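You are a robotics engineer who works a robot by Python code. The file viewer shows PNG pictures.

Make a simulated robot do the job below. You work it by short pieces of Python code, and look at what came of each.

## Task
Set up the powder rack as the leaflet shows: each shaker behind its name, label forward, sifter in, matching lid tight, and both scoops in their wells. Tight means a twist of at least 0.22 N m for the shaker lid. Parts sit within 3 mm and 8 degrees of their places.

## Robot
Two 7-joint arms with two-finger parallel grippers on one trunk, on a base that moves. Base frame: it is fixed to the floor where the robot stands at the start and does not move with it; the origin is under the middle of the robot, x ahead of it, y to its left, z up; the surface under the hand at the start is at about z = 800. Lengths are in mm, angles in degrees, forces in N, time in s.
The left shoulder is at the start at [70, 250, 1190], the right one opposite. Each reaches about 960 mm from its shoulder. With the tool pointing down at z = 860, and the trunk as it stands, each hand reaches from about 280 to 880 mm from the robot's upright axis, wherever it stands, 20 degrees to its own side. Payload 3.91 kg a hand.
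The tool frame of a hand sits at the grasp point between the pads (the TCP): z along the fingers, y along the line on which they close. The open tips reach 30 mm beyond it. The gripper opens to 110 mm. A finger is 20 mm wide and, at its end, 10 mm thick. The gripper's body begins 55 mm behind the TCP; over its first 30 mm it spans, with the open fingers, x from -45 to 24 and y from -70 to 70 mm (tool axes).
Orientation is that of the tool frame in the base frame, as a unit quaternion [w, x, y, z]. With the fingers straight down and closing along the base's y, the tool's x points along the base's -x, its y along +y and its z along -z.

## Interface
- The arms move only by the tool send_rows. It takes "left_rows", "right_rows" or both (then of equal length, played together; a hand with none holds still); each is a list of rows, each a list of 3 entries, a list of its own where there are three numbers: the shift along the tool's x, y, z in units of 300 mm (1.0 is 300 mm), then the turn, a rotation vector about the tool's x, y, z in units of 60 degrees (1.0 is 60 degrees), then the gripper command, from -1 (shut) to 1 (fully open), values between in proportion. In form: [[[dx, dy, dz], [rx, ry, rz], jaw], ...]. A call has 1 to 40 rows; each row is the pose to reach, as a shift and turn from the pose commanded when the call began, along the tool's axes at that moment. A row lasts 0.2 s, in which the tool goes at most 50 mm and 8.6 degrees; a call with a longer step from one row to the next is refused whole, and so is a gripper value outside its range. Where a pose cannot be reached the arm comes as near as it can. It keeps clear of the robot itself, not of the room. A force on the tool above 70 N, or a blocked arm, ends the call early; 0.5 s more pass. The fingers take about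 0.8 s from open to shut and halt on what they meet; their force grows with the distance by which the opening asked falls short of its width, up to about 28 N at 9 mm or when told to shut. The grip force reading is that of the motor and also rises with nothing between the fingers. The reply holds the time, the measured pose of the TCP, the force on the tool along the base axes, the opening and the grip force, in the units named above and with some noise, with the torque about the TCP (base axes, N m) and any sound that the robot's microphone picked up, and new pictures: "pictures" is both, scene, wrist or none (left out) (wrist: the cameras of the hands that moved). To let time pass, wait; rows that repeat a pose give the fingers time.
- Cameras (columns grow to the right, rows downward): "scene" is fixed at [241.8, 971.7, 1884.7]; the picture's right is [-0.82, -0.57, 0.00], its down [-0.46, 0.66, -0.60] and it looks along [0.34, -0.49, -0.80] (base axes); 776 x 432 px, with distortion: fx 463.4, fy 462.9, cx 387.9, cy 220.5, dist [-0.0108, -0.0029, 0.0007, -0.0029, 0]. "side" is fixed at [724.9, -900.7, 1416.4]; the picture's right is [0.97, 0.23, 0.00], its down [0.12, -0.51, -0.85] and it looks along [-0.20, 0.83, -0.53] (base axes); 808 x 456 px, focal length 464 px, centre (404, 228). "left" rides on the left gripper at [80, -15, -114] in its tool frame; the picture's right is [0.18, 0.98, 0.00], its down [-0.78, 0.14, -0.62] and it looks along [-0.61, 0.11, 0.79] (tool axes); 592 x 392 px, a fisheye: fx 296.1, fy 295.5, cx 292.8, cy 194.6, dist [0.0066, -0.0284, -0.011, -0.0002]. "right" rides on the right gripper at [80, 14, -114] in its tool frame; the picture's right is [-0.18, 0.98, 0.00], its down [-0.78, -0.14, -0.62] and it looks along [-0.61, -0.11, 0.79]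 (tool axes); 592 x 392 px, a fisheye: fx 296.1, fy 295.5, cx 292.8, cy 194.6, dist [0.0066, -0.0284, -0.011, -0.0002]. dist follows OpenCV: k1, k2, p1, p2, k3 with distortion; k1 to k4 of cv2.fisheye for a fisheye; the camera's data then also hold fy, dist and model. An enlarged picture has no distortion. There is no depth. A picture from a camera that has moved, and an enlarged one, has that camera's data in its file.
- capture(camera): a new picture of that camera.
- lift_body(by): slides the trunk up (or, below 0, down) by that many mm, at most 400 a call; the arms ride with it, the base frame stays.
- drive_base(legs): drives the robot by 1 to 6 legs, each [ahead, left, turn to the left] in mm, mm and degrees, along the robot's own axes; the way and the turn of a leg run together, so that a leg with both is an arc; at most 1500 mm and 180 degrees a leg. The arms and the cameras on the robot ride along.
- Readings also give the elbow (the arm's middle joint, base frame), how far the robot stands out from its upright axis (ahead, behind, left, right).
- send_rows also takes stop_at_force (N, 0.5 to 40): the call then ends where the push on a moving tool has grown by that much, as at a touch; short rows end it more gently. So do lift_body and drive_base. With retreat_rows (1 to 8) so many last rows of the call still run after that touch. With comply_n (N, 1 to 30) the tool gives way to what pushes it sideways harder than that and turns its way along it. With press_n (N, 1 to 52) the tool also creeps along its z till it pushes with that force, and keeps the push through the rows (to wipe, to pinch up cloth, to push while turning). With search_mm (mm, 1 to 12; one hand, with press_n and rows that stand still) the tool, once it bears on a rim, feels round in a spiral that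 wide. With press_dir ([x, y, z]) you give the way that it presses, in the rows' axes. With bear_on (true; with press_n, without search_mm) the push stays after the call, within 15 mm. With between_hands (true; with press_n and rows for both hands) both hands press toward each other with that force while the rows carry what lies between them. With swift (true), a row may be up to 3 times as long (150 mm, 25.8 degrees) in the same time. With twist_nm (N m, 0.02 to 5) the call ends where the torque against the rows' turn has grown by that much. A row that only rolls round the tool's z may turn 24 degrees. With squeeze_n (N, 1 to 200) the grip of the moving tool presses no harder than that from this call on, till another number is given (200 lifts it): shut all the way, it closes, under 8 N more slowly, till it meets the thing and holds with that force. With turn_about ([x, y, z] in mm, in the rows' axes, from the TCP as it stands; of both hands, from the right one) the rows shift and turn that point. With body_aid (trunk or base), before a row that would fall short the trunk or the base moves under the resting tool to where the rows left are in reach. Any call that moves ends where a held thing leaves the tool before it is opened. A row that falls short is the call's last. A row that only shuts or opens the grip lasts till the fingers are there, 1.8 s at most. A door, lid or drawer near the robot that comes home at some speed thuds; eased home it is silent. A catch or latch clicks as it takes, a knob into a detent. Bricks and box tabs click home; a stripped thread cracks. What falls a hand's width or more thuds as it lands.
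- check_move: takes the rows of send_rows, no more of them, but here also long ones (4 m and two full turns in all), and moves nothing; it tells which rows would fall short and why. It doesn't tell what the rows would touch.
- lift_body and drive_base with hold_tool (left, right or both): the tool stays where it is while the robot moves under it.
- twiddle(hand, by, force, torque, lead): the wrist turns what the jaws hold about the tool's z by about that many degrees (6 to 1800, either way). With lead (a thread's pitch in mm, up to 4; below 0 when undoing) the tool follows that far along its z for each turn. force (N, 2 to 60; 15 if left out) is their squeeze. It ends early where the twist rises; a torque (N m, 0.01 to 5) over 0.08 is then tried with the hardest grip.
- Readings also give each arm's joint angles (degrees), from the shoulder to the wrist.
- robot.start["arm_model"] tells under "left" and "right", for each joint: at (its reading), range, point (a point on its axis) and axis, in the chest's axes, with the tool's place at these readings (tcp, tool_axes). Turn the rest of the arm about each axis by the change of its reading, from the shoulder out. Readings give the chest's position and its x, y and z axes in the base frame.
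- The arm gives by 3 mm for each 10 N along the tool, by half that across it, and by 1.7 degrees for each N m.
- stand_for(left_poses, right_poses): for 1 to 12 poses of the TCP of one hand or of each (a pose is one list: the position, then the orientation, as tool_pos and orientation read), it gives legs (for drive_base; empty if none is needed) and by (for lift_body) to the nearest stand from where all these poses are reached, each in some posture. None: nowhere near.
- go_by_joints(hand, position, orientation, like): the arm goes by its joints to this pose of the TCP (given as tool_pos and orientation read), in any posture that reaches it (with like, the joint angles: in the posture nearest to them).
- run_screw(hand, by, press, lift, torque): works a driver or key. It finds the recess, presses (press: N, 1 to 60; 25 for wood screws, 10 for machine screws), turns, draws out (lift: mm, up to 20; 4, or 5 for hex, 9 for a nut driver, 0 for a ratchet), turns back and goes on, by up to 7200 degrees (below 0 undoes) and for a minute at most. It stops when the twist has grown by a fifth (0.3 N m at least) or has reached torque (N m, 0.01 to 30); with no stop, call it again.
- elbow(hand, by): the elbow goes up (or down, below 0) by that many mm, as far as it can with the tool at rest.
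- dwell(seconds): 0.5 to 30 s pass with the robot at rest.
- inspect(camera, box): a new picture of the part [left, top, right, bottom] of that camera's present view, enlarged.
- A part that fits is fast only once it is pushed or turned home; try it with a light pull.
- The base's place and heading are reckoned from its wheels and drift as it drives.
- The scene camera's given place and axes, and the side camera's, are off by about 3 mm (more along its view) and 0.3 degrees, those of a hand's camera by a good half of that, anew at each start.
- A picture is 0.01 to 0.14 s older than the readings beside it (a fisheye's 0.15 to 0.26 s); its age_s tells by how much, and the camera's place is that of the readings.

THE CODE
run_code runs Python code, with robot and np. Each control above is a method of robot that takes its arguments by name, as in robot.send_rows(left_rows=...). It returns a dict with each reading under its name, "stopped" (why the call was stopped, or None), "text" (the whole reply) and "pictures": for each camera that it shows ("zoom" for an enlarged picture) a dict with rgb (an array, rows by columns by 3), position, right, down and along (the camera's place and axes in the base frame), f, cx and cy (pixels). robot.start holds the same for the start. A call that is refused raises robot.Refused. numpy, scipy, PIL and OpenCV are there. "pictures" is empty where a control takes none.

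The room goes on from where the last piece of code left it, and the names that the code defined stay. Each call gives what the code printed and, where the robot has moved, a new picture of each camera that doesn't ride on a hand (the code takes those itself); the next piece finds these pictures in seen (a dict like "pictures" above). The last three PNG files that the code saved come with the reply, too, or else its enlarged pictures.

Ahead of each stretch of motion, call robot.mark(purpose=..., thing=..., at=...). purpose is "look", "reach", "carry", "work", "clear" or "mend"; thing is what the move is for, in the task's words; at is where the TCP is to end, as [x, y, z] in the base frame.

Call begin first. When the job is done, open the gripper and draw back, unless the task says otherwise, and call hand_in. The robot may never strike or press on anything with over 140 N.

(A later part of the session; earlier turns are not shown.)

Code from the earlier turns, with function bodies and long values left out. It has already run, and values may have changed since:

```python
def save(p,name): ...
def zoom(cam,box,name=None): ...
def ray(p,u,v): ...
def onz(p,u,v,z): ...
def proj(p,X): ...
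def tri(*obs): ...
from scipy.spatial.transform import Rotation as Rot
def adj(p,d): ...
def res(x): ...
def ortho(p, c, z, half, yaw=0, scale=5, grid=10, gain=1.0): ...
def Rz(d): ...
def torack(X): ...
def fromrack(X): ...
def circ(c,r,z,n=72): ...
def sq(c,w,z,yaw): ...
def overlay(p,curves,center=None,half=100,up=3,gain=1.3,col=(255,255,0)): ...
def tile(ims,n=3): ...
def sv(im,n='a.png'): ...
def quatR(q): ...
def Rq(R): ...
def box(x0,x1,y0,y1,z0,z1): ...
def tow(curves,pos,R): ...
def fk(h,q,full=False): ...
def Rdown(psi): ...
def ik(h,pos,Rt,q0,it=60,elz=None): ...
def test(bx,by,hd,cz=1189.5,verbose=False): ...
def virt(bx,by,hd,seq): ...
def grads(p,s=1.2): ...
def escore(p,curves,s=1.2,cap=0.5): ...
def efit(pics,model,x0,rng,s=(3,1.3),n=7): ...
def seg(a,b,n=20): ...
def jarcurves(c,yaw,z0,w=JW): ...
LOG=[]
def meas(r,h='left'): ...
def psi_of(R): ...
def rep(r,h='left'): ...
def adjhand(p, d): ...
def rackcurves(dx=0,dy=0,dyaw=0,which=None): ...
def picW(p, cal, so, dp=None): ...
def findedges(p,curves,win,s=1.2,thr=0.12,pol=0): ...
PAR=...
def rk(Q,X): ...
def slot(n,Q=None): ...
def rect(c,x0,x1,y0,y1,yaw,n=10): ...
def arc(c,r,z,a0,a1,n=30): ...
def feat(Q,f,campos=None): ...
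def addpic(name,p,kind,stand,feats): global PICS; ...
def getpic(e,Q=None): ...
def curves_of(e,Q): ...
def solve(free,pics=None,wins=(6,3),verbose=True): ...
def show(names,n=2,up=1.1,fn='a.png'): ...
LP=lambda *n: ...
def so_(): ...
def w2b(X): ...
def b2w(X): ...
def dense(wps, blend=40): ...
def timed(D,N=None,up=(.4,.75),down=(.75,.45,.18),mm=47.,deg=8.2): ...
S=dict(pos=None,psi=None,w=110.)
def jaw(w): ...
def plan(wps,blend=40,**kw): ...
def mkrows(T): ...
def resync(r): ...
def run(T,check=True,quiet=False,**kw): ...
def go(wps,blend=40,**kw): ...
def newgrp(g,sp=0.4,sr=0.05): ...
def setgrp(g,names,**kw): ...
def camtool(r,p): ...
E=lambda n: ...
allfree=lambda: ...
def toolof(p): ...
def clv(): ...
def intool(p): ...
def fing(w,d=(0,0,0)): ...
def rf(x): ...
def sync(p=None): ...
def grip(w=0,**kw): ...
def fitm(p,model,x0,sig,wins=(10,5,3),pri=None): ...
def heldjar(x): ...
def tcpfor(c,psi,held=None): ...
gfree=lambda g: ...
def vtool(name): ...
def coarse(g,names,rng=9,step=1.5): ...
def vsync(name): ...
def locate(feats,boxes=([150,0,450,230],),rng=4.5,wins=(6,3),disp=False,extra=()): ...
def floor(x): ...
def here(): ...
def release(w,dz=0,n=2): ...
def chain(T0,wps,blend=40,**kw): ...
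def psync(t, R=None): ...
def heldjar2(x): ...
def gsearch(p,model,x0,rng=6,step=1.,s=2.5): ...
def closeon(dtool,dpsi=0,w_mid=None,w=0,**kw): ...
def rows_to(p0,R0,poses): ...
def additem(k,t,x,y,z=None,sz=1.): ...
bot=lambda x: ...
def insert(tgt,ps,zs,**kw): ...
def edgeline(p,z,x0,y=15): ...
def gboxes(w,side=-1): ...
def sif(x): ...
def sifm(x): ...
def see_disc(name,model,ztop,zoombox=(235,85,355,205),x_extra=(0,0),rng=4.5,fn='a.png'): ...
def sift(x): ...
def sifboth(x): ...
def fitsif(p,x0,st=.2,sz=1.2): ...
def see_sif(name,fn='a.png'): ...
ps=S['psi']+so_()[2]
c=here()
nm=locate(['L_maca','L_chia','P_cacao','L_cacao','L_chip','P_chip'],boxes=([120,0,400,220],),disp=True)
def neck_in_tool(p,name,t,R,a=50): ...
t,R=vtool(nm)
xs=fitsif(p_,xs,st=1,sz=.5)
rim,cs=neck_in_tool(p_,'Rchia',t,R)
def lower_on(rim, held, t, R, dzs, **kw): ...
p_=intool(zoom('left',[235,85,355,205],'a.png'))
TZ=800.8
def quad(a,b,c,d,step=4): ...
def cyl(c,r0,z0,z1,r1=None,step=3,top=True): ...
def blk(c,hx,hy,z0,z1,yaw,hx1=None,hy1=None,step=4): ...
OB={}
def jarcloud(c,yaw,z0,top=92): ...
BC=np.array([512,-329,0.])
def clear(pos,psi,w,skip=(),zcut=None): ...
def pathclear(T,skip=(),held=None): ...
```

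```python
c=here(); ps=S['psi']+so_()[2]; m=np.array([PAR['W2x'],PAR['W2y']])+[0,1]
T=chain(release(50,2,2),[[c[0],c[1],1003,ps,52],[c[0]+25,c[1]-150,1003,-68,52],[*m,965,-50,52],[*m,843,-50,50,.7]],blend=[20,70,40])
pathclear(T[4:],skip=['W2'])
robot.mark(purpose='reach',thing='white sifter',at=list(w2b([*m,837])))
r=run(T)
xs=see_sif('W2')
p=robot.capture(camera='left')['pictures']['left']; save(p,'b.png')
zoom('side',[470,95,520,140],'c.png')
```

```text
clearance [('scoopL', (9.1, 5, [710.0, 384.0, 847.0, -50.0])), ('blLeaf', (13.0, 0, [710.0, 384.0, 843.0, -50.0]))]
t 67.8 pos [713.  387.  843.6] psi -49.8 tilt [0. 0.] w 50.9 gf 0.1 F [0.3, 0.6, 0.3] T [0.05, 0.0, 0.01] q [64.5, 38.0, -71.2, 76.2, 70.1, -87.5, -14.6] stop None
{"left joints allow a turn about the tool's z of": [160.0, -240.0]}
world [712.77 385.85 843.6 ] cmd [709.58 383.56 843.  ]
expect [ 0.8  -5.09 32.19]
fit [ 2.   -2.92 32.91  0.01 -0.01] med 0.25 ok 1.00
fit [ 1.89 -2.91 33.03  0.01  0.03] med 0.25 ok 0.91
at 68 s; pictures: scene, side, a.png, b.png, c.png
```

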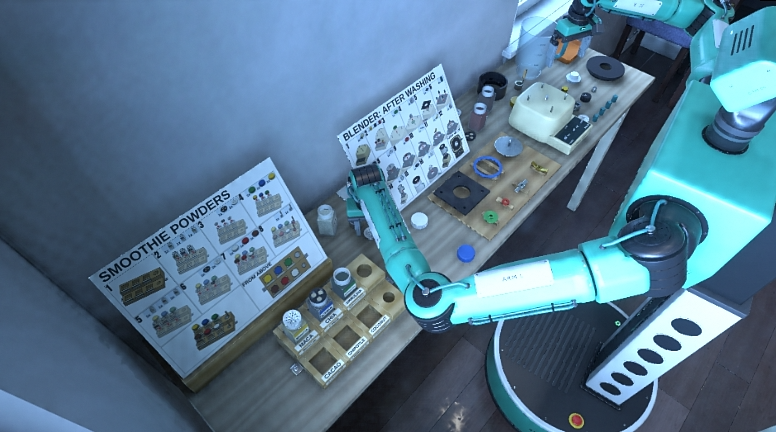

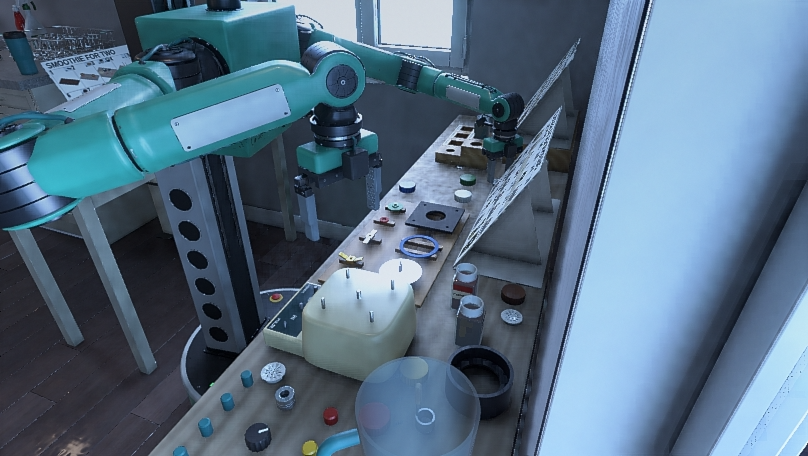

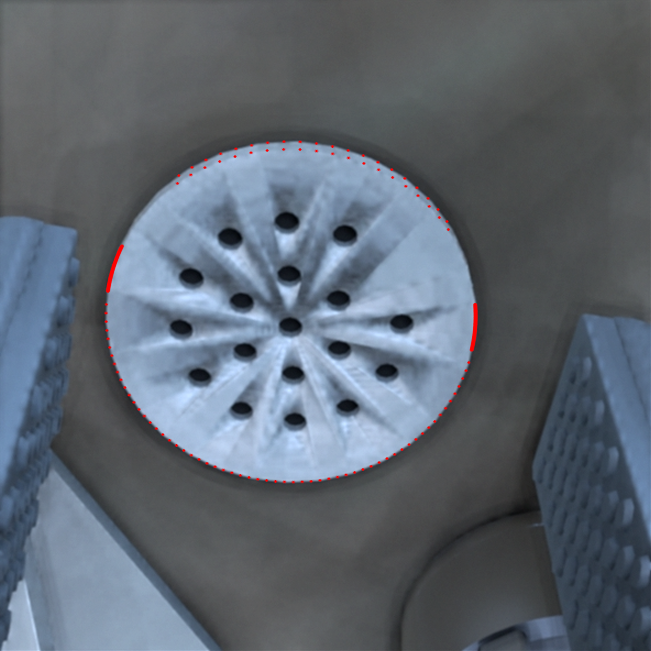

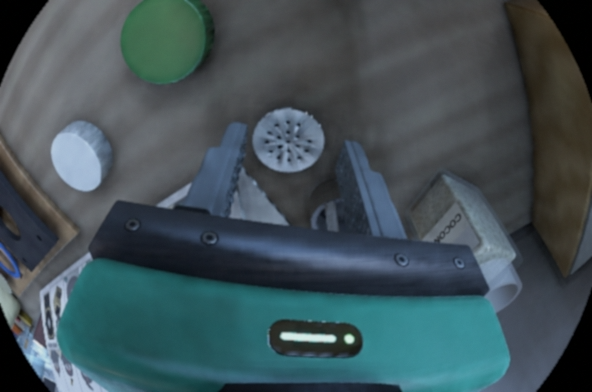

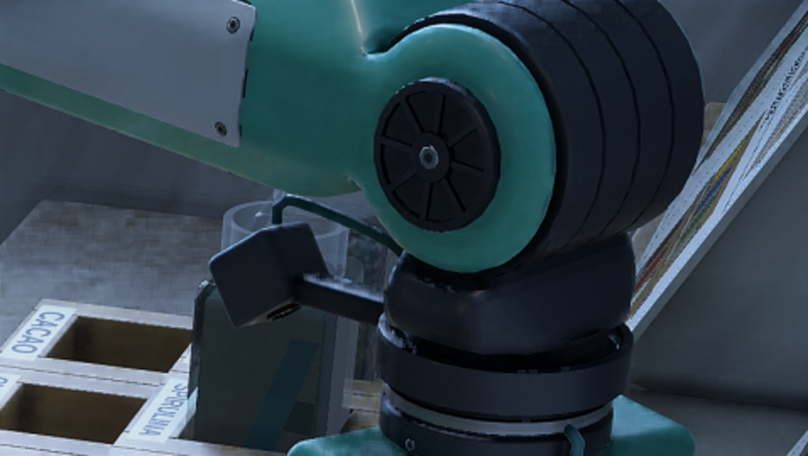

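```python
def pick_sif(name,xs,w=48,ztool=25.4):
    ps=S['psi']+so_()[2]; m=np.array([PAR[name+'x'],PAR[name+'y'],PAR['zS']])
    psync(m-Rdown(ps)@xs[:3]); c=here(); g=m-Rdown(ps)@[0,0,ztool]
    mid=c+(g-c)*[.9,.9,.6]
    run([[*mid,ps,S['w']],[*g,ps,w],[*g,ps,0]],check=False)
    p_=intool(zoom('left',[235,85,355,205])); xs=fitsif(p_,gsearch(p_,sift,np.array([0,0,25.5,0,0]),3,.75),st=1); sv(overlay(p_,sifboth(xs),up=1.1,col=(255,0,0)),'b.png')
    assert 37<LOG[-1]['left_width']<41 and xs[2]<27.5
    OB.pop(name,None); return xs
xs=pick_sif('W2',xs)
HELD=np.array([xs[0],xs[1],0]); ps=S['psi']+so_()[2]
c=here(); t=np.array(tcpfor([PAR['Rspirx'],PAR['Rspiry']],ps))+[1,-1]
T=plan([[c[0],c[1],960,ps,0],[c[0]-40,c[1]+100,1003,ps,0],[*t,1003,ps,0],[*t,984,ps,0,.5]],blend=[40,40,18]); pathclear(T[1:],held=(39,20,35))
robot.mark(purpose='carry',thing='white sifter',at=list(w2b([*t,968])))
run(T)
nm=locate(['L_spir','L_chia','P_coco','L_coco','L_chip','P_chip'],boxes=([120,0,400,220],),disp=True)
```

```text
psync [ 3.44 -0.58  1.21]
t 69.4 pos [709.1 386.2 835.1] psi -49.9 tilt [-0.15 -0.06] w 38.9 gf 14.0 F [-0.7, -0.2, 0.4] T [0.02, -0.03, -0.01] q [63.7, 38.2, -71.2, 76.6, 69.8, -86.8, -14.5] stop None
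{"left joints allow a turn about the tool's z of": [160.0, -240.0]}
world [708.87 385.05 835.1 ] cmd [709.58 382.56 836.58]
fit [-2.63  0.08 25.06 -0.05 -0.06] med 0.28 ok 0.96
fit [-2.25  0.01 24.68 -0.12 -0.41] med 0.21 ok 0.78
clearance [('Rspir', (8.0, 'held', [637.0, 589.0, 984.0, -50.0])), ('scoopL', (11.7, 3, [710.0, 383.0, 900.0, -50.0])), ('blLeaf', (24.4, 'held', [710.0, 383.0, 900.0, -50.0]))]
t 72.1 pos [636.7 593.9 982.1] psi -49.9 tilt [-0.05 -0.1 ] w 38.9 gf 13.7 F [-0.9, -1.3, 0.6] T [0.02, 0.0, 0.0] q [68.3, 63.8, -62.8, 87.5, 80.3, -96.8, -29.2] stop None
{"left joints allow a turn about the tool's z of": [140.0, -200.0]}
world [636.43 592.74 982.1 ] cmd [637.25 589.12 984.  ]
coarse [ 0.75  1.5  -1.5 ]
{'ng12_0': 1.35, 'ng12_1': -0.97, 'ng12_2': 0.4, 'ng12_3': -0.05, 'ng12_4': -0.03, 'ng12_5': -0.0}
{'g12_0': (0.24, 0.78)}
['g12_0'] tool [635.59 590.06 983.54] psi -49.89 tilt [-0.07 -0.13]
at 72 s; pictures: scene, side, b.png, a.png
```

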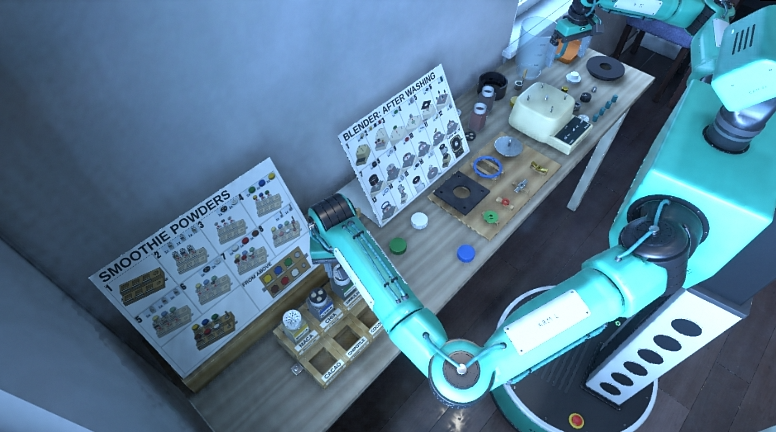

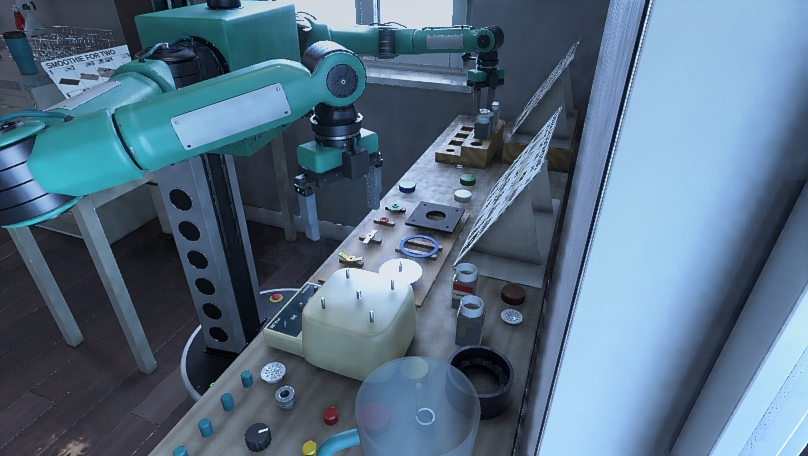

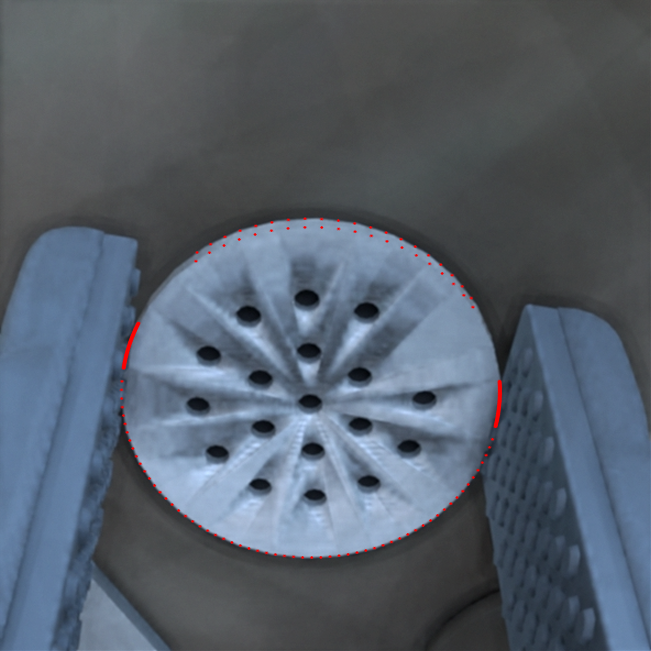

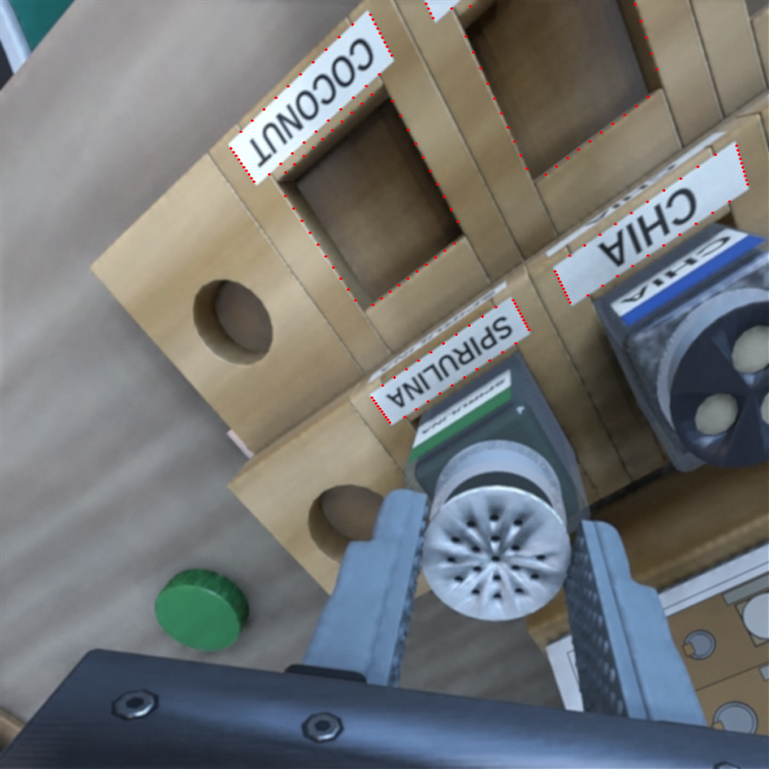

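```python
t,R=vtool(nm); psync(t,R)
p_=intool(zoom('left',[235,85,355,205])); xs=fitsif(p_,xs,st=1,sz=.5)
rim,cs=neck_in_tool(p_,'Rspir',t,R)
sv(overlay(p_,sifboth(xs)+cs,up=1.1,col=(255,0,0)),'b.png')
w_=t+R@rim; PAR['Rspirx'],PAR['Rspiry']=w_[:2]; print(w_)
r=lower_on(rim,xs,t,R,[979.5,975.5,972,969.5,968,966.5],stop_at_force=5)
p_=intool(zoom('left',[235,85,355,205],'a.png')); x2=fitsif(p_,xs,st=2)
```

```text
psync [-1.66  0.95 -0.46]
rot err [-0.13  0.07  0.11]
fit [-2.26  0.01 24.7  -0.12 -0.4 ] med 0.24 ok 0.89
fit [-2.3   0.02 24.74 -0.16 -0.33] med 0.23 ok 0.90
fit [-2.93  0.71 44.53] med 0.23 ok 0.80
map rim [-2.59  0.65 44.54]
[637.96 588.18 939.01]
shift [ 0.92 -0.06]
t 73.6 pos [636.  594.9 968. ] psi -49.9 tilt [-0.05 -0.1 ] w 38.9 gf 13.2 F [0.4, 0.3, 2.5] T [-0.02, -0.03, 0.03] q [66.9, 63.7, -63.1, 87.1, 79.8, -95.3, -29.5] stop None
{"left joints allow a turn about the tool's z of": [140.0, -200.0]}
world [635.73 593.74 968.  ] cmd [636.51 590.   966.5 ]
fit [-2.34  0.02 24.79 -0.12 -0.34] med 0.22 ok 0.92
fit [-2.3   0.01 24.69 -0.15 -0.21] med 0.25 ok 0.97
at 74 s; pictures: scene, side, b.png, a.png
```

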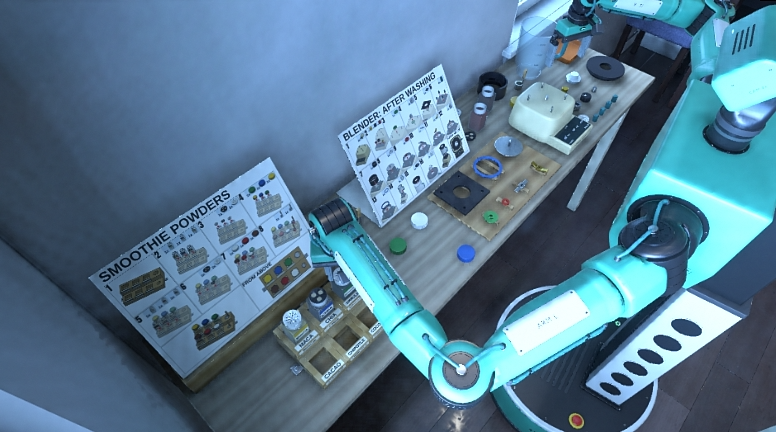

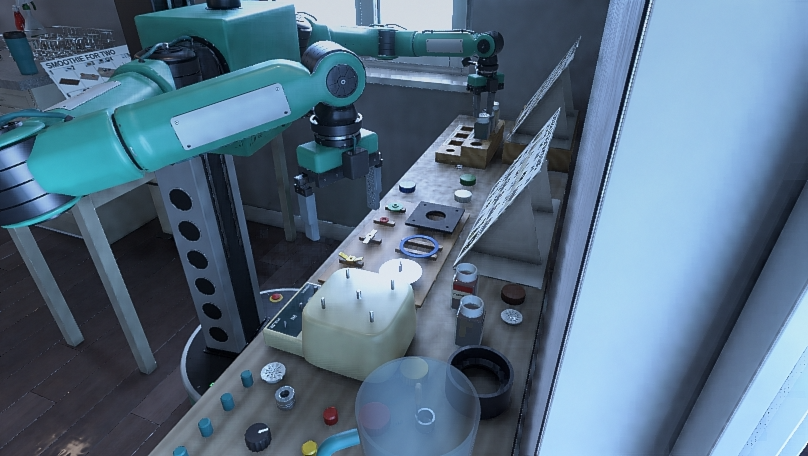

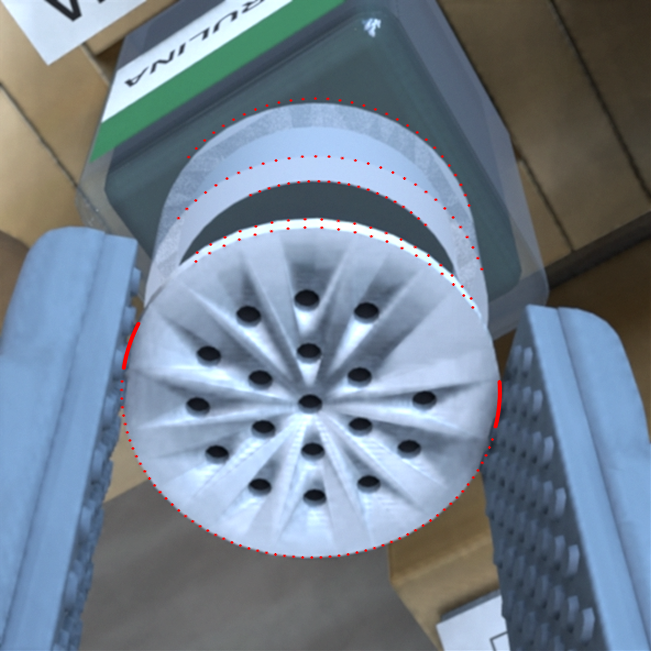

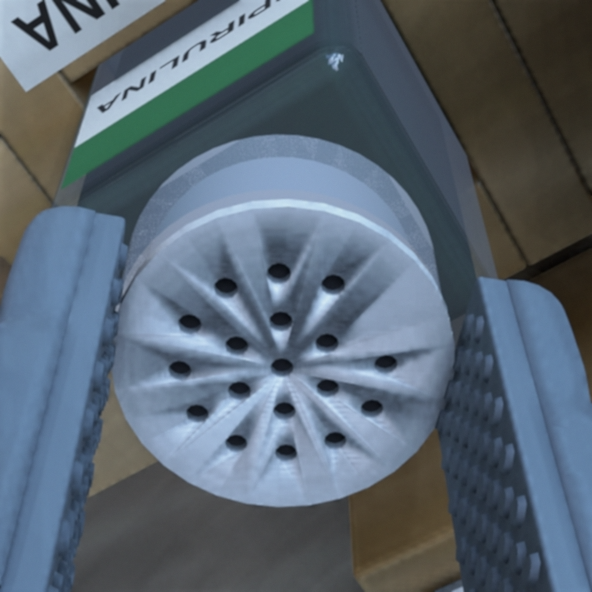

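```python
def lidm(x):
    R=Rot.from_rotvec(np.radians([x[3],x[4],0])).as_matrix()
    return [C@R.T+x[:3] for C in [arc([0,0],23.35,0.4,105,255,50),arc([0,0],23.7,17.7,-60,60,40),arc([0,0],23.6,1,78,102,8),arc([0,0],23.6,1,-102,-78,8)]]
def see_lid(name,fn='a.png'):
    zz=zoom('left',[225,80,365,220]); p=intool(zz); t,R=toolof(zz); t=b2w(t); R=Rz(so_()[2])@R
    x0=np.r_[R.T@(np.array([PAR[name+'x'],PAR[name+'y'],PAR['zC']])-t),0,0]; print('expect',x0[:3])
    x=fitm(p,lidm,gsearch(p,lidm,x0,4.5,.75),[2,2,.8,.2,.2],wins=(9,5,3),pri=x0); sv(overlay(p,lidm(x),up=1.3,col=(255,0,0)),fn); return x
c=here(); ps=S['psi']+so_()[2]; m=np.array([PAR['greenx'],PAR['greeny']])+[-1,.5]
T=chain(release(52,2,2),[[c[0],c[1],1000,ps+8,56],[c[0]-10,c[1]-130,985,5,62],[*m,930,36,62],[*m,838,45,60,.7]],blend=[20,60,40])
pathclear(T[3:],skip=['green']); print(len(T))
robot.mark(purpose='reach',thing='green lid',at=list(w2b([*m,834])))
r=run(T)
xl=see_lid('green')
zoom('scene',[280,255,370,345],'c.png')
```

```text
clearance [('Rspir', (21.7, 3, [631.0, 523.0, 992.0, -18.0]))]
19
t 77.6 pos [622.3 378.1 838.9] psi 45.2 tilt [-0.17 -0.19] w 60.7 gf 0.0 F [0.6, 0.2, 0.0] T [-0.01, 0.0, 0.01] q [56.6, 46.2, -67.4, 96.1, 67.6, -89.5, 90.4] stop None
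{"left joints allow a turn about the tool's z of": [260.0, -100.0]}
world [622.07 376.94 838.9 ] cmd [620.44 376.16 838.  ]
expect [ 1.13 -0.02 18.79]
fit [ 1.15 -1.31 20.2  -0.01 -0.01] med 0.68 ok 0.94
at 78 s; pictures: scene, side, a.png, c.png
```

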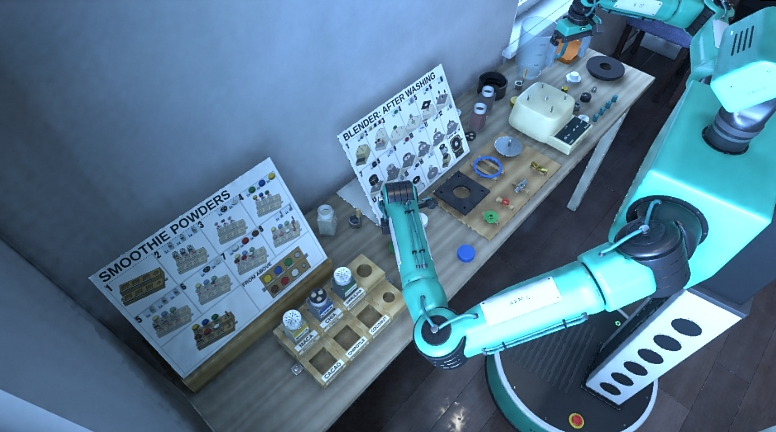

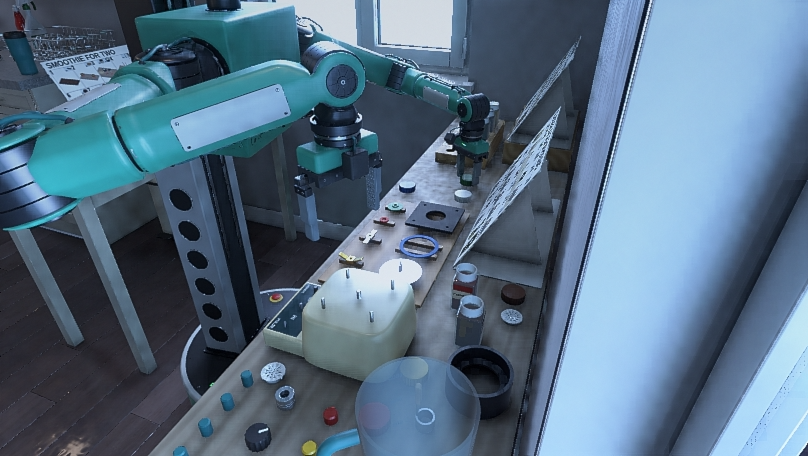

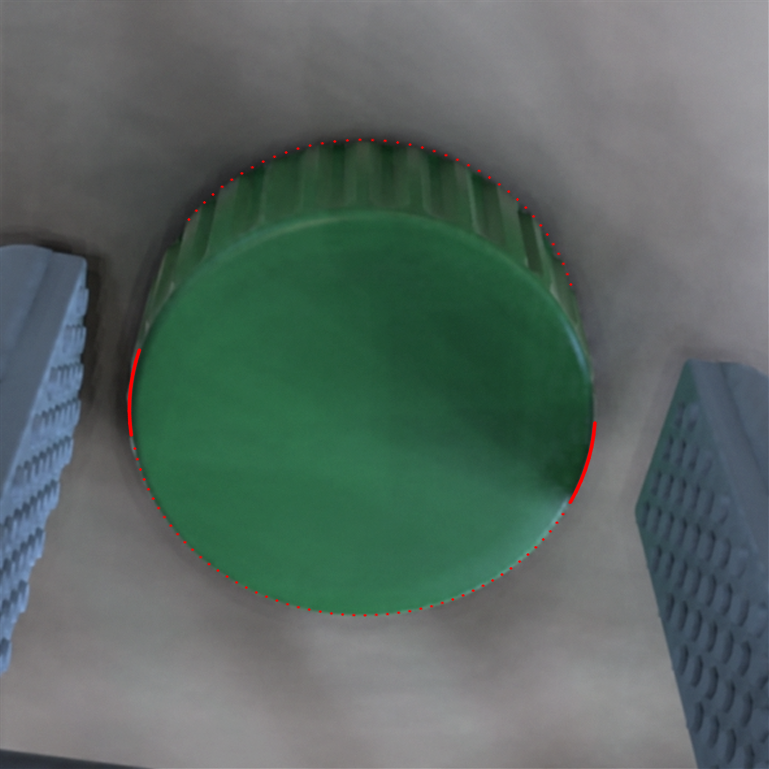

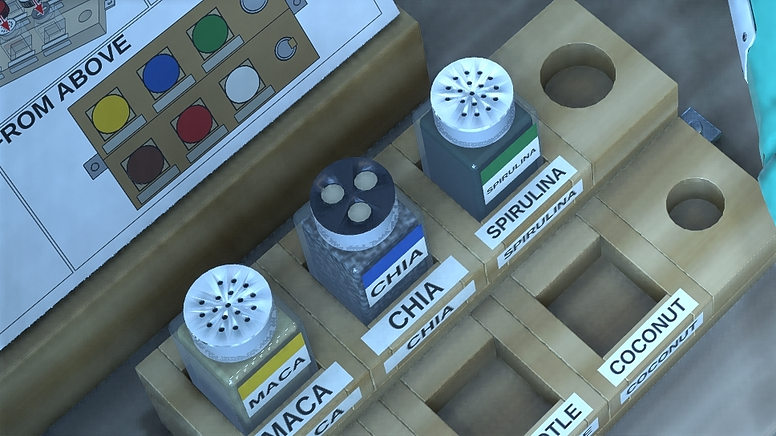

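```python
def pick_lid(name,xl,gain=.7,ztool=16.,w=55,**kw):
    ps=S['psi']+so_()[2]; m=np.array([PAR[name+'x'],PAR[name+'y'],PAR['zC']])
    psync(m-Rdown(ps)@xl[:3]); c=here(); g=c+Rdown(ps)@[xl[0]*gain,xl[1],xl[2]-ztool]
    mid=c+(g-c)*[.9,.9,.6]
    run([[*mid,ps,S['w']],[*g,ps,w],[*g,ps,0]],check=False,**kw)
    p=intool(zoom('left',[225,80,365,220])); x0=np.array([0,0,ztool-.5,0,0]); x=fitm(p,lidm,gsearch(p,lidm,x0,3,.75),[2,2,.8,.4,.4],wins=(9,5,3),pri=x0); sv(overlay(p,lidm(x),up=1.1,col=(255,0,0)),'b.png')
    assert 44<LOG[-1]['left_width']<49
    OB.pop(name,None); return x
xl=pick_lid('green',xl)
HELD=np.array([xl[0],xl[1],0]); ps=142
c=here(); t=np.array(tcpfor([PAR['Rspirx'],PAR['Rspiry']],ps))+[1,-1]
T=plan([[c[0],c[1],930,62,0],[c[0]+8,c[1]+100,1003,100,0],[*t,1003,ps-4,0],[*t,984,ps,0,.5]],blend=[40,40,18]); pathclear(T[1:],held=(47,24,34))
robot.mark(purpose='carry',thing='green lid',at=list(w2b([*t,962])))
run(T)
p=robot.capture(camera='left')['pictures']['left']; save(p,'c.png')
nm=locate(['L_spir','wl','P_coco','L_coco','ws'],boxes=([220,40,520,260],),disp=True)
```

```text
psync [0.89 1.24 0.88]
t 79.0 pos [621.4 376.6 833.7] psi 45.0 tilt [-0.19  0.17] w 46.7 gf 13.8 F [-0.9, -0.5, 0.2] T [0.02, 0.03, -0.04] q [56.3, 45.8, -67.6, 96.1, 66.9, -89.4, 90.8] stop None
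{"left joints allow a turn about the tool's z of": [260.0, -100.0]}
world [621.17 375.44 833.7 ] cmd [621.69 375.91 834.68]
fit [ 0.55  0.01 14.56 -0.06  0.09] med 0.50 ok 0.92
clearance [('Rspir', (9.0, 'held', [639.0, 588.0, 984.0, 142.0])), ('Rchia', (26.3, 0, [639.0, 588.0, 984.0, 142.0]))]
t 82.7 pos [638.4 588.5 983.1] psi 142.2 tilt [ 0.11 -0.04] w 46.7 gf 13.1 F [-0.2, -0.4, -0.2] T [-0.01, 0.02, 0.0] q [61.8, 61.2, -52.7, 87.4, 75.9, -101.0, 162.4] stop None
{"left joints allow a turn about the tool's z of": [330.0, -10.0]}
world [638.13 587.34 983.1 ] cmd [638.54 587.52 984.  ]
coarse [0.52 0.   0.  ]
{'ng13_0': -0.4, 'ng13_1': -0.18, 'ng13_2': 0.33, 'ng13_3': -0.02, 'ng13_4': 0.01, 'ng13_5': 0.0}
{'g13_0': (0.33, 0.55)}
['g13_0'] tool [635.88 588.31 982.38] psi 142.19 tilt [0.04 0.01]
at 83 s; pictures: scene, side, b.png, c.png, a.png
```

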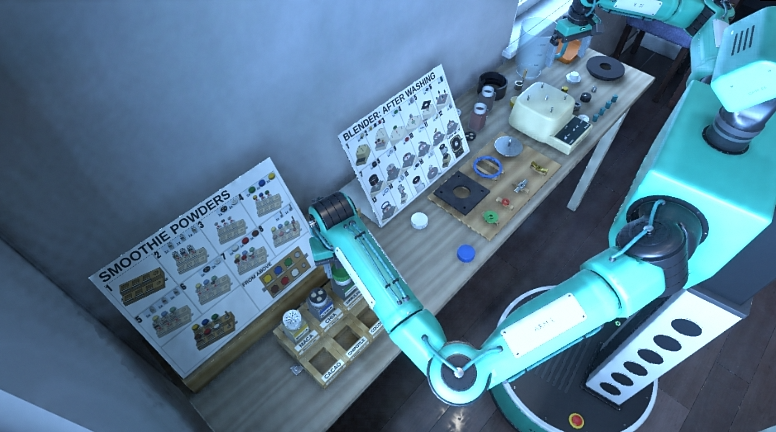

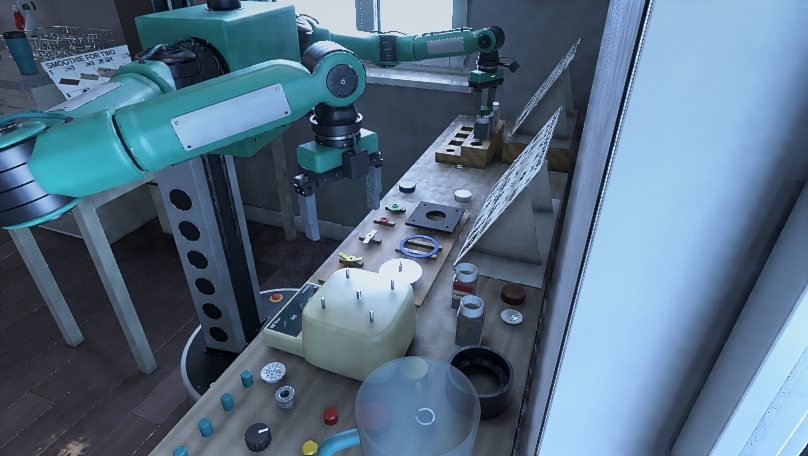

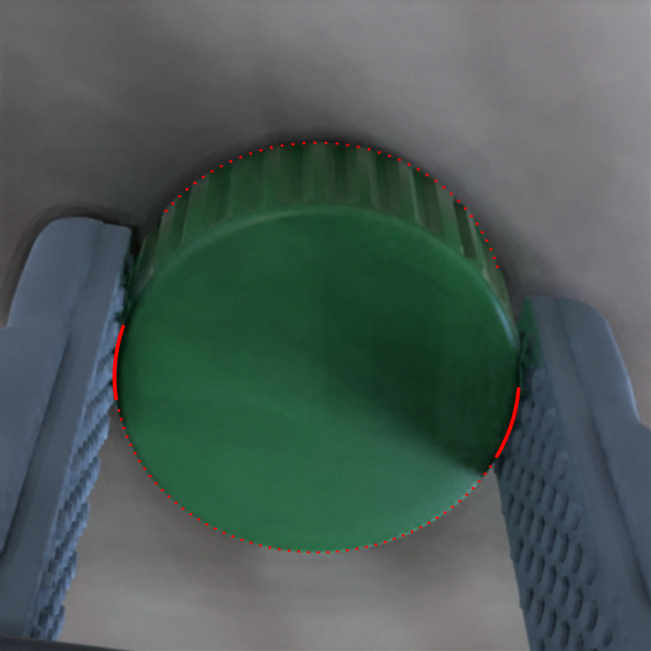

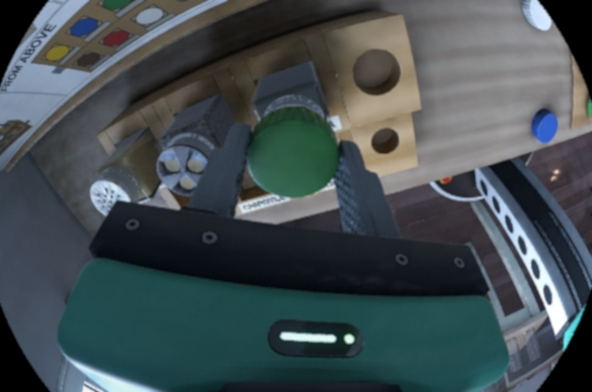

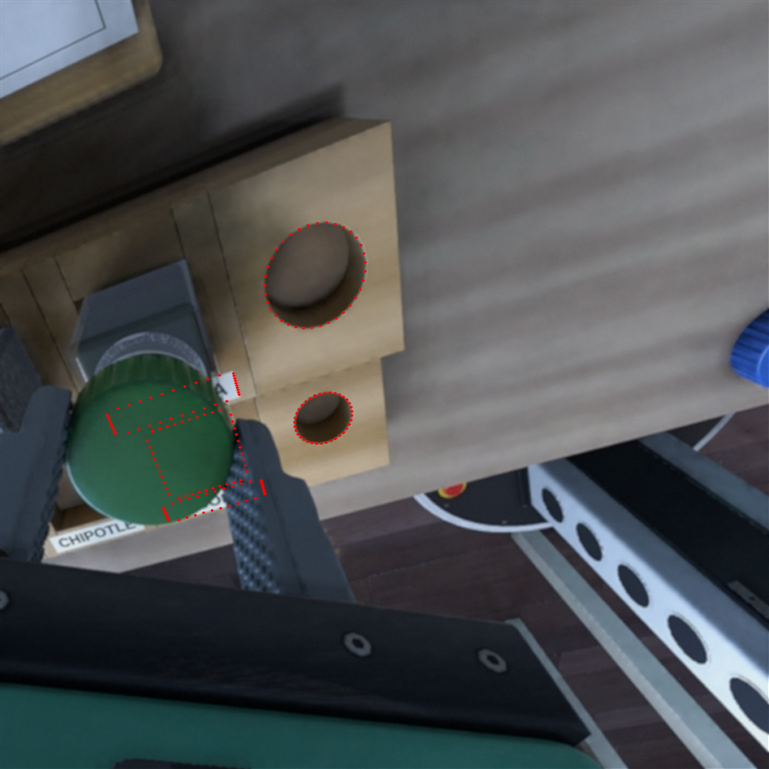

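```python
nm=locate([['wl','ws'],['L_chip']],boxes=([335,30,435,170],[220,165,330,235]),disp=True,rng=3)
t,R=vtool(nm)
p_=intool(zoom('left',[225,60,365,200]))
xl=fitm(p_,lidm,xl,[2,2,.4,.4,.4],wins=(5,3))
rim=R.T@(np.array([PAR['Rspirx'],PAR['Rspiry'],PAR['Rspirz']])-t); print('rim',rim)
sv(overlay(p_,lidm(xl)+[arc(rim,19.95,rim[2]+17.0,-80,80),arc(rim,19.95,rim[2],-80,80)],up=1.4,gain=1.8,col=(255,0,0)),'b.png')
```

```text
coarse [0.8 0.  0. ]
{'ng14_0': -0.32, 'ng14_1': -0.15, 'ng14_2': 0.09, 'ng14_3': -0.01, 'ng14_4': 0.02, 'ng14_5': -0.01}
{'g14_0': (0.28, 1.0), 'g14_1': (0.25, 0.75)}
['g14_0', 'g14_1'] tool [635.94 588.37 982.16] psi 142.18 tilt [0.03 0.02]
fit [ 0.75 -0.05 14.35  0.03  0.11] med 0.63 ok 0.93
rim [ 1.7  -1.07 43.16]
at 83 s; pictures: a.png, b.png
```

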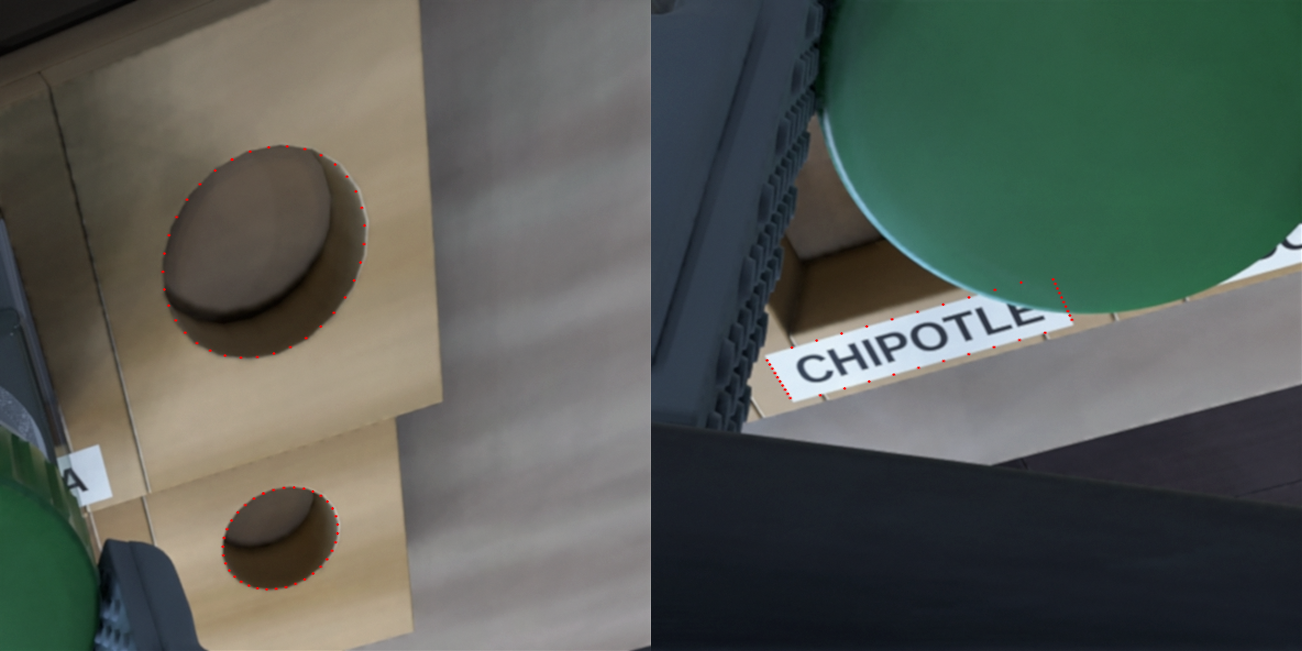

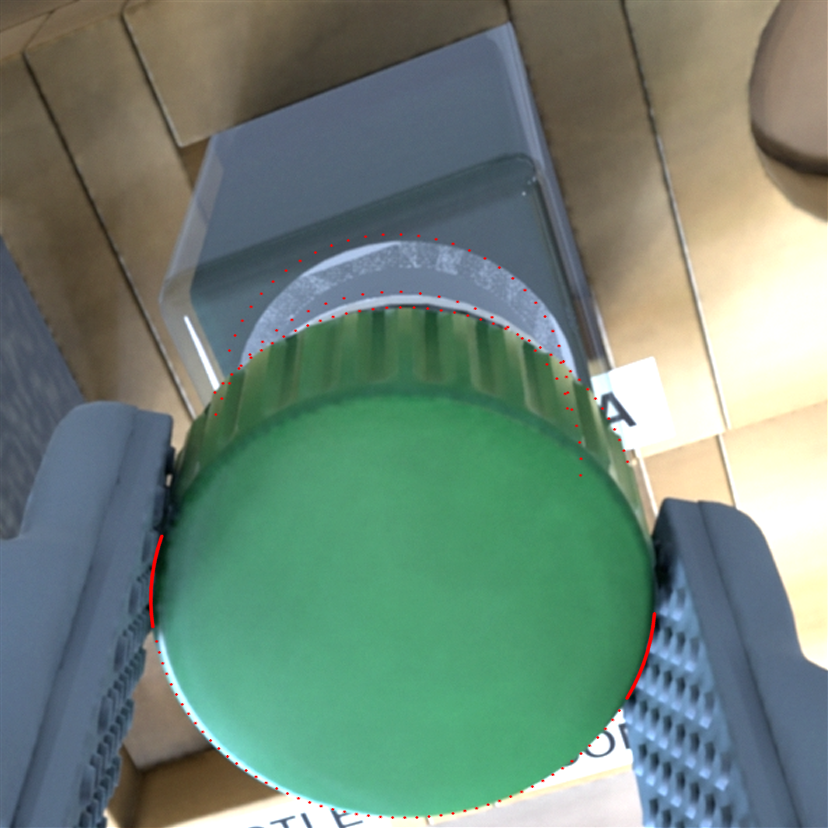

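```python
def neckbase(p,name,t,R,a=58):
    rim=R.T@(np.array([PAR[name+'x'],PAR[name+'y'],PAR[name+'z']])-t)
    m=lambda x:[arc(x,19.95,x[2]+17.0,-a,a,50)]
    x0=gsearch(p,lambda x:m(x)+[arc(x,17.13,x[2]+17.0,-a+15,a-15,30)],rim,2,.5,s=1.5)
    x=fitm(p,m,x0,[1.5,1.5,.1],wins=(4,3),pri=rim); print('map rim',rim)
    return x,m(x)
rim,cs=neckbase(p_,'Rspir',t,R)
sv(overlay(p_,lidm(xl)+cs,up=1.4,gain=1.8,col=(255,0,0)),'b.png')
assert np.hypot(*(rim[:2]-xl[:2]))<1
psync(t,R)
w_=t+R@rim; PAR['Rspirx'],PAR['Rspiry']=w_[:2]; print(w_)
r=lower_on(rim,xl,t,R,[978,974,971,968,965,962,959.5,957.5,955.5],stop_at_force=5)
p=robot.capture(camera='left')['pictures']['left']; print(toolof(p)[0])
zoom('side',[465,95,515,140],'c.png')
```

```text
fit [ 1.24  0.4  43.16] med 0.24 ok 1.00
map rim [ 1.7  -1.07 43.16]
psync [-2.6   0.84 -1.84]
rot err [ 0.02 -0.03  0.18]
[636.7 587.3 939. ]
shift [ 0.12 -0.65]
STOPPED stopped in row 8 (left hand): the force on the tool changed by as much as was asked; the commanded pose now lies on the row's line, as far along as the tool got
t 84.8 pos [637.6 589.1 964.6] psi 142.2 tilt [0.25 0.03] w 46.7 gf 13.4 F [1.3, -0.3, -0.4] T [-0.03, -0.07, -0.02] q [60.0, 61.3, -52.8, 87.4, 75.3, -99.1, 162.3] stop stopped in row 8 (left hand): the force on the tool changed by as much as was asked; the commanded pose now lies on the row's line, as far along as the tool got
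{"left joints allow a turn about the tool's z of": [330.0, -10.0], 'stopped in row 8 (left hand)': "the force on the tool changed by as much as was asked; the commanded pose now lies on the row's line, as far along as the tool got"}
world [637.33 587.94 964.6 ] cmd [637.33 587.94 964.6 ]
[635.48 588.82 965.03]
at 85 s; pictures: scene, side, b.png, c.png
```

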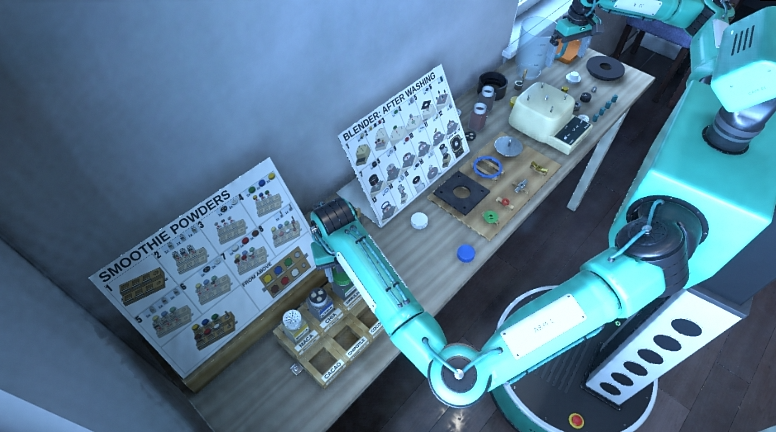

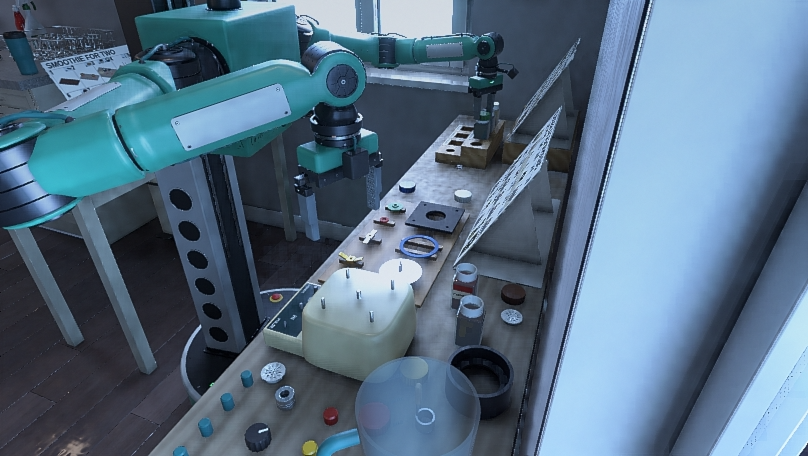

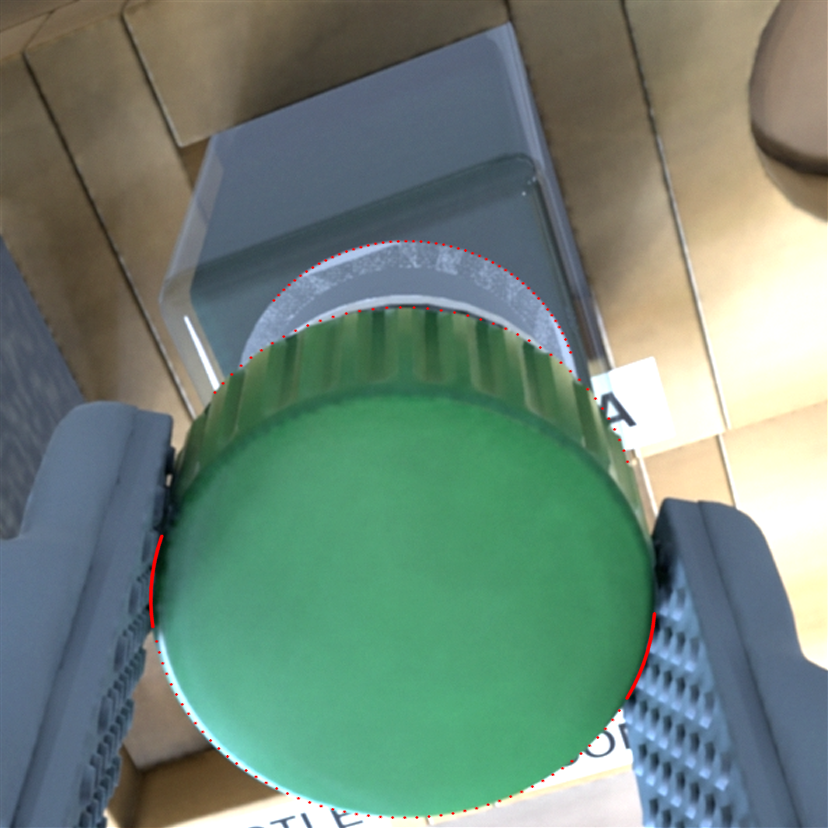

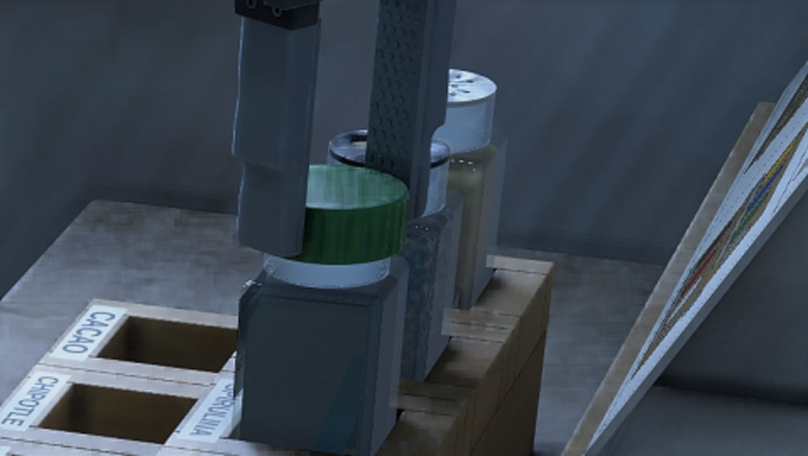

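```python
def resync(r):
    # after a stop the commanded pose lies on the row's line: keep my orientation, take the height from the reading
    p,R=meas(r); S['pos']=np.array([S['pos'][0],S['pos'][1],p[2]])
S['pos']=w2b([636.06,587.72,964.7]); S['psi']=142-so_()[2]; S['R']=Rdown(S['psi'])
def screw(angles,press=5,twist=.3,**kw):
    rows=[[[0,0,0],[0,0,float(a)/60],-1] for a in angles]
    j0=LOG[-1]['left_joint angles'][6]; p0,R0=meas(LOG[-1])
    r=robot.send_rows(left_rows=rows,press_n=press,twist_nm=twist,**kw); LOG.append(r); rep(r)
    p1,R1=meas(r); dj=j0-r['left_joint angles'][6]
    d=psi_of(R0)-psi_of(R1); d+=360*np.round((dj-d)/360)
    turned=angles[-1] if not r['stopped'] else d
    S['psi']-=turned; S['R']=Rdown(S['psi']); S['pos']=np.array([S['pos'][0],S['pos'][1],p1[2]])
    print('turned',d,'dz',p1[2]-p0[2]); return r
ang=[0,8,22]+list(range(40,221,18))+list(range(232,329,12))
robot.mark(purpose='work',thing='green lid',at=list(S['pos']-[0,0,5]))
r=screw(ang,squeeze_n=12); print(r['text'])
zoom('side',[465,95,515,140],'c.png')
```

```text
t 89.9 pos [639.1 588.  961.7] psi 174.6 tilt [ 0.22 -0.24] w 46.7 gf 13.2 F [1.9, 0.0, 3.8] T [-0.02, -0.13, 0.04] q [64.9, 62.8, -60.7, 87.1, 78.5, -95.6, -164.8] stop None
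{"left joints allow a turn about the tool's z of": [0.0, -340.0]}
turned 327.5743573637302 dz -2.8999999999999773
time_s: 89.9
left_tool_pos: [639.1, 588.0, 961.7]
left_orientation: [0.002, 0.999, -0.047, 0.002]
left_wrist_force: [1.9, 0.0, 3.8]
left_wrist_torque: [-0.02, -0.13, 0.04]
left_width: 46.7
left_grip_force: 13.2
left_joint angles: [64.9, 62.8, -60.7, 87.1, 78.5, -95.6, -164.8]
left_elbow: [283.5, 699.9, 1117.4]
right_tool_pos: [499.4, -330.0, 1083.4]
right_orientation: [0.001, 0.258, 0.966, 0.003]
right_wrist_force: [0.1, 0.1, 0.1]
right_wrist_torque: [-0.03, -0.02, 0.04]
right_width: 110.1
right_grip_force: 0.0
right_joint angles: [87.8, 79.1, -74.3, 116.2, -84.3, 101.8, -112.1]
right_elbow: [200.5, -538.2, 1193.6]
left joints allow a turn about the tool's z of: [0.0, -340.0]
trunk travel left (down, up): [-629.0, 311.0]
robot x, y, heading: [32.2, 102.0, 0.3]
stands out: [717.0, 290.0, 674.0, 714.0]
chest position: [35.7, 101.6, 1195.2]
chest axes: [[1.0, 0.0027, -0.0031], [-0.0027, 1.0, 0.0003], [0.0031, -0.0003, 1.0]]
at 90 s; pictures: scene, side, c.png
```

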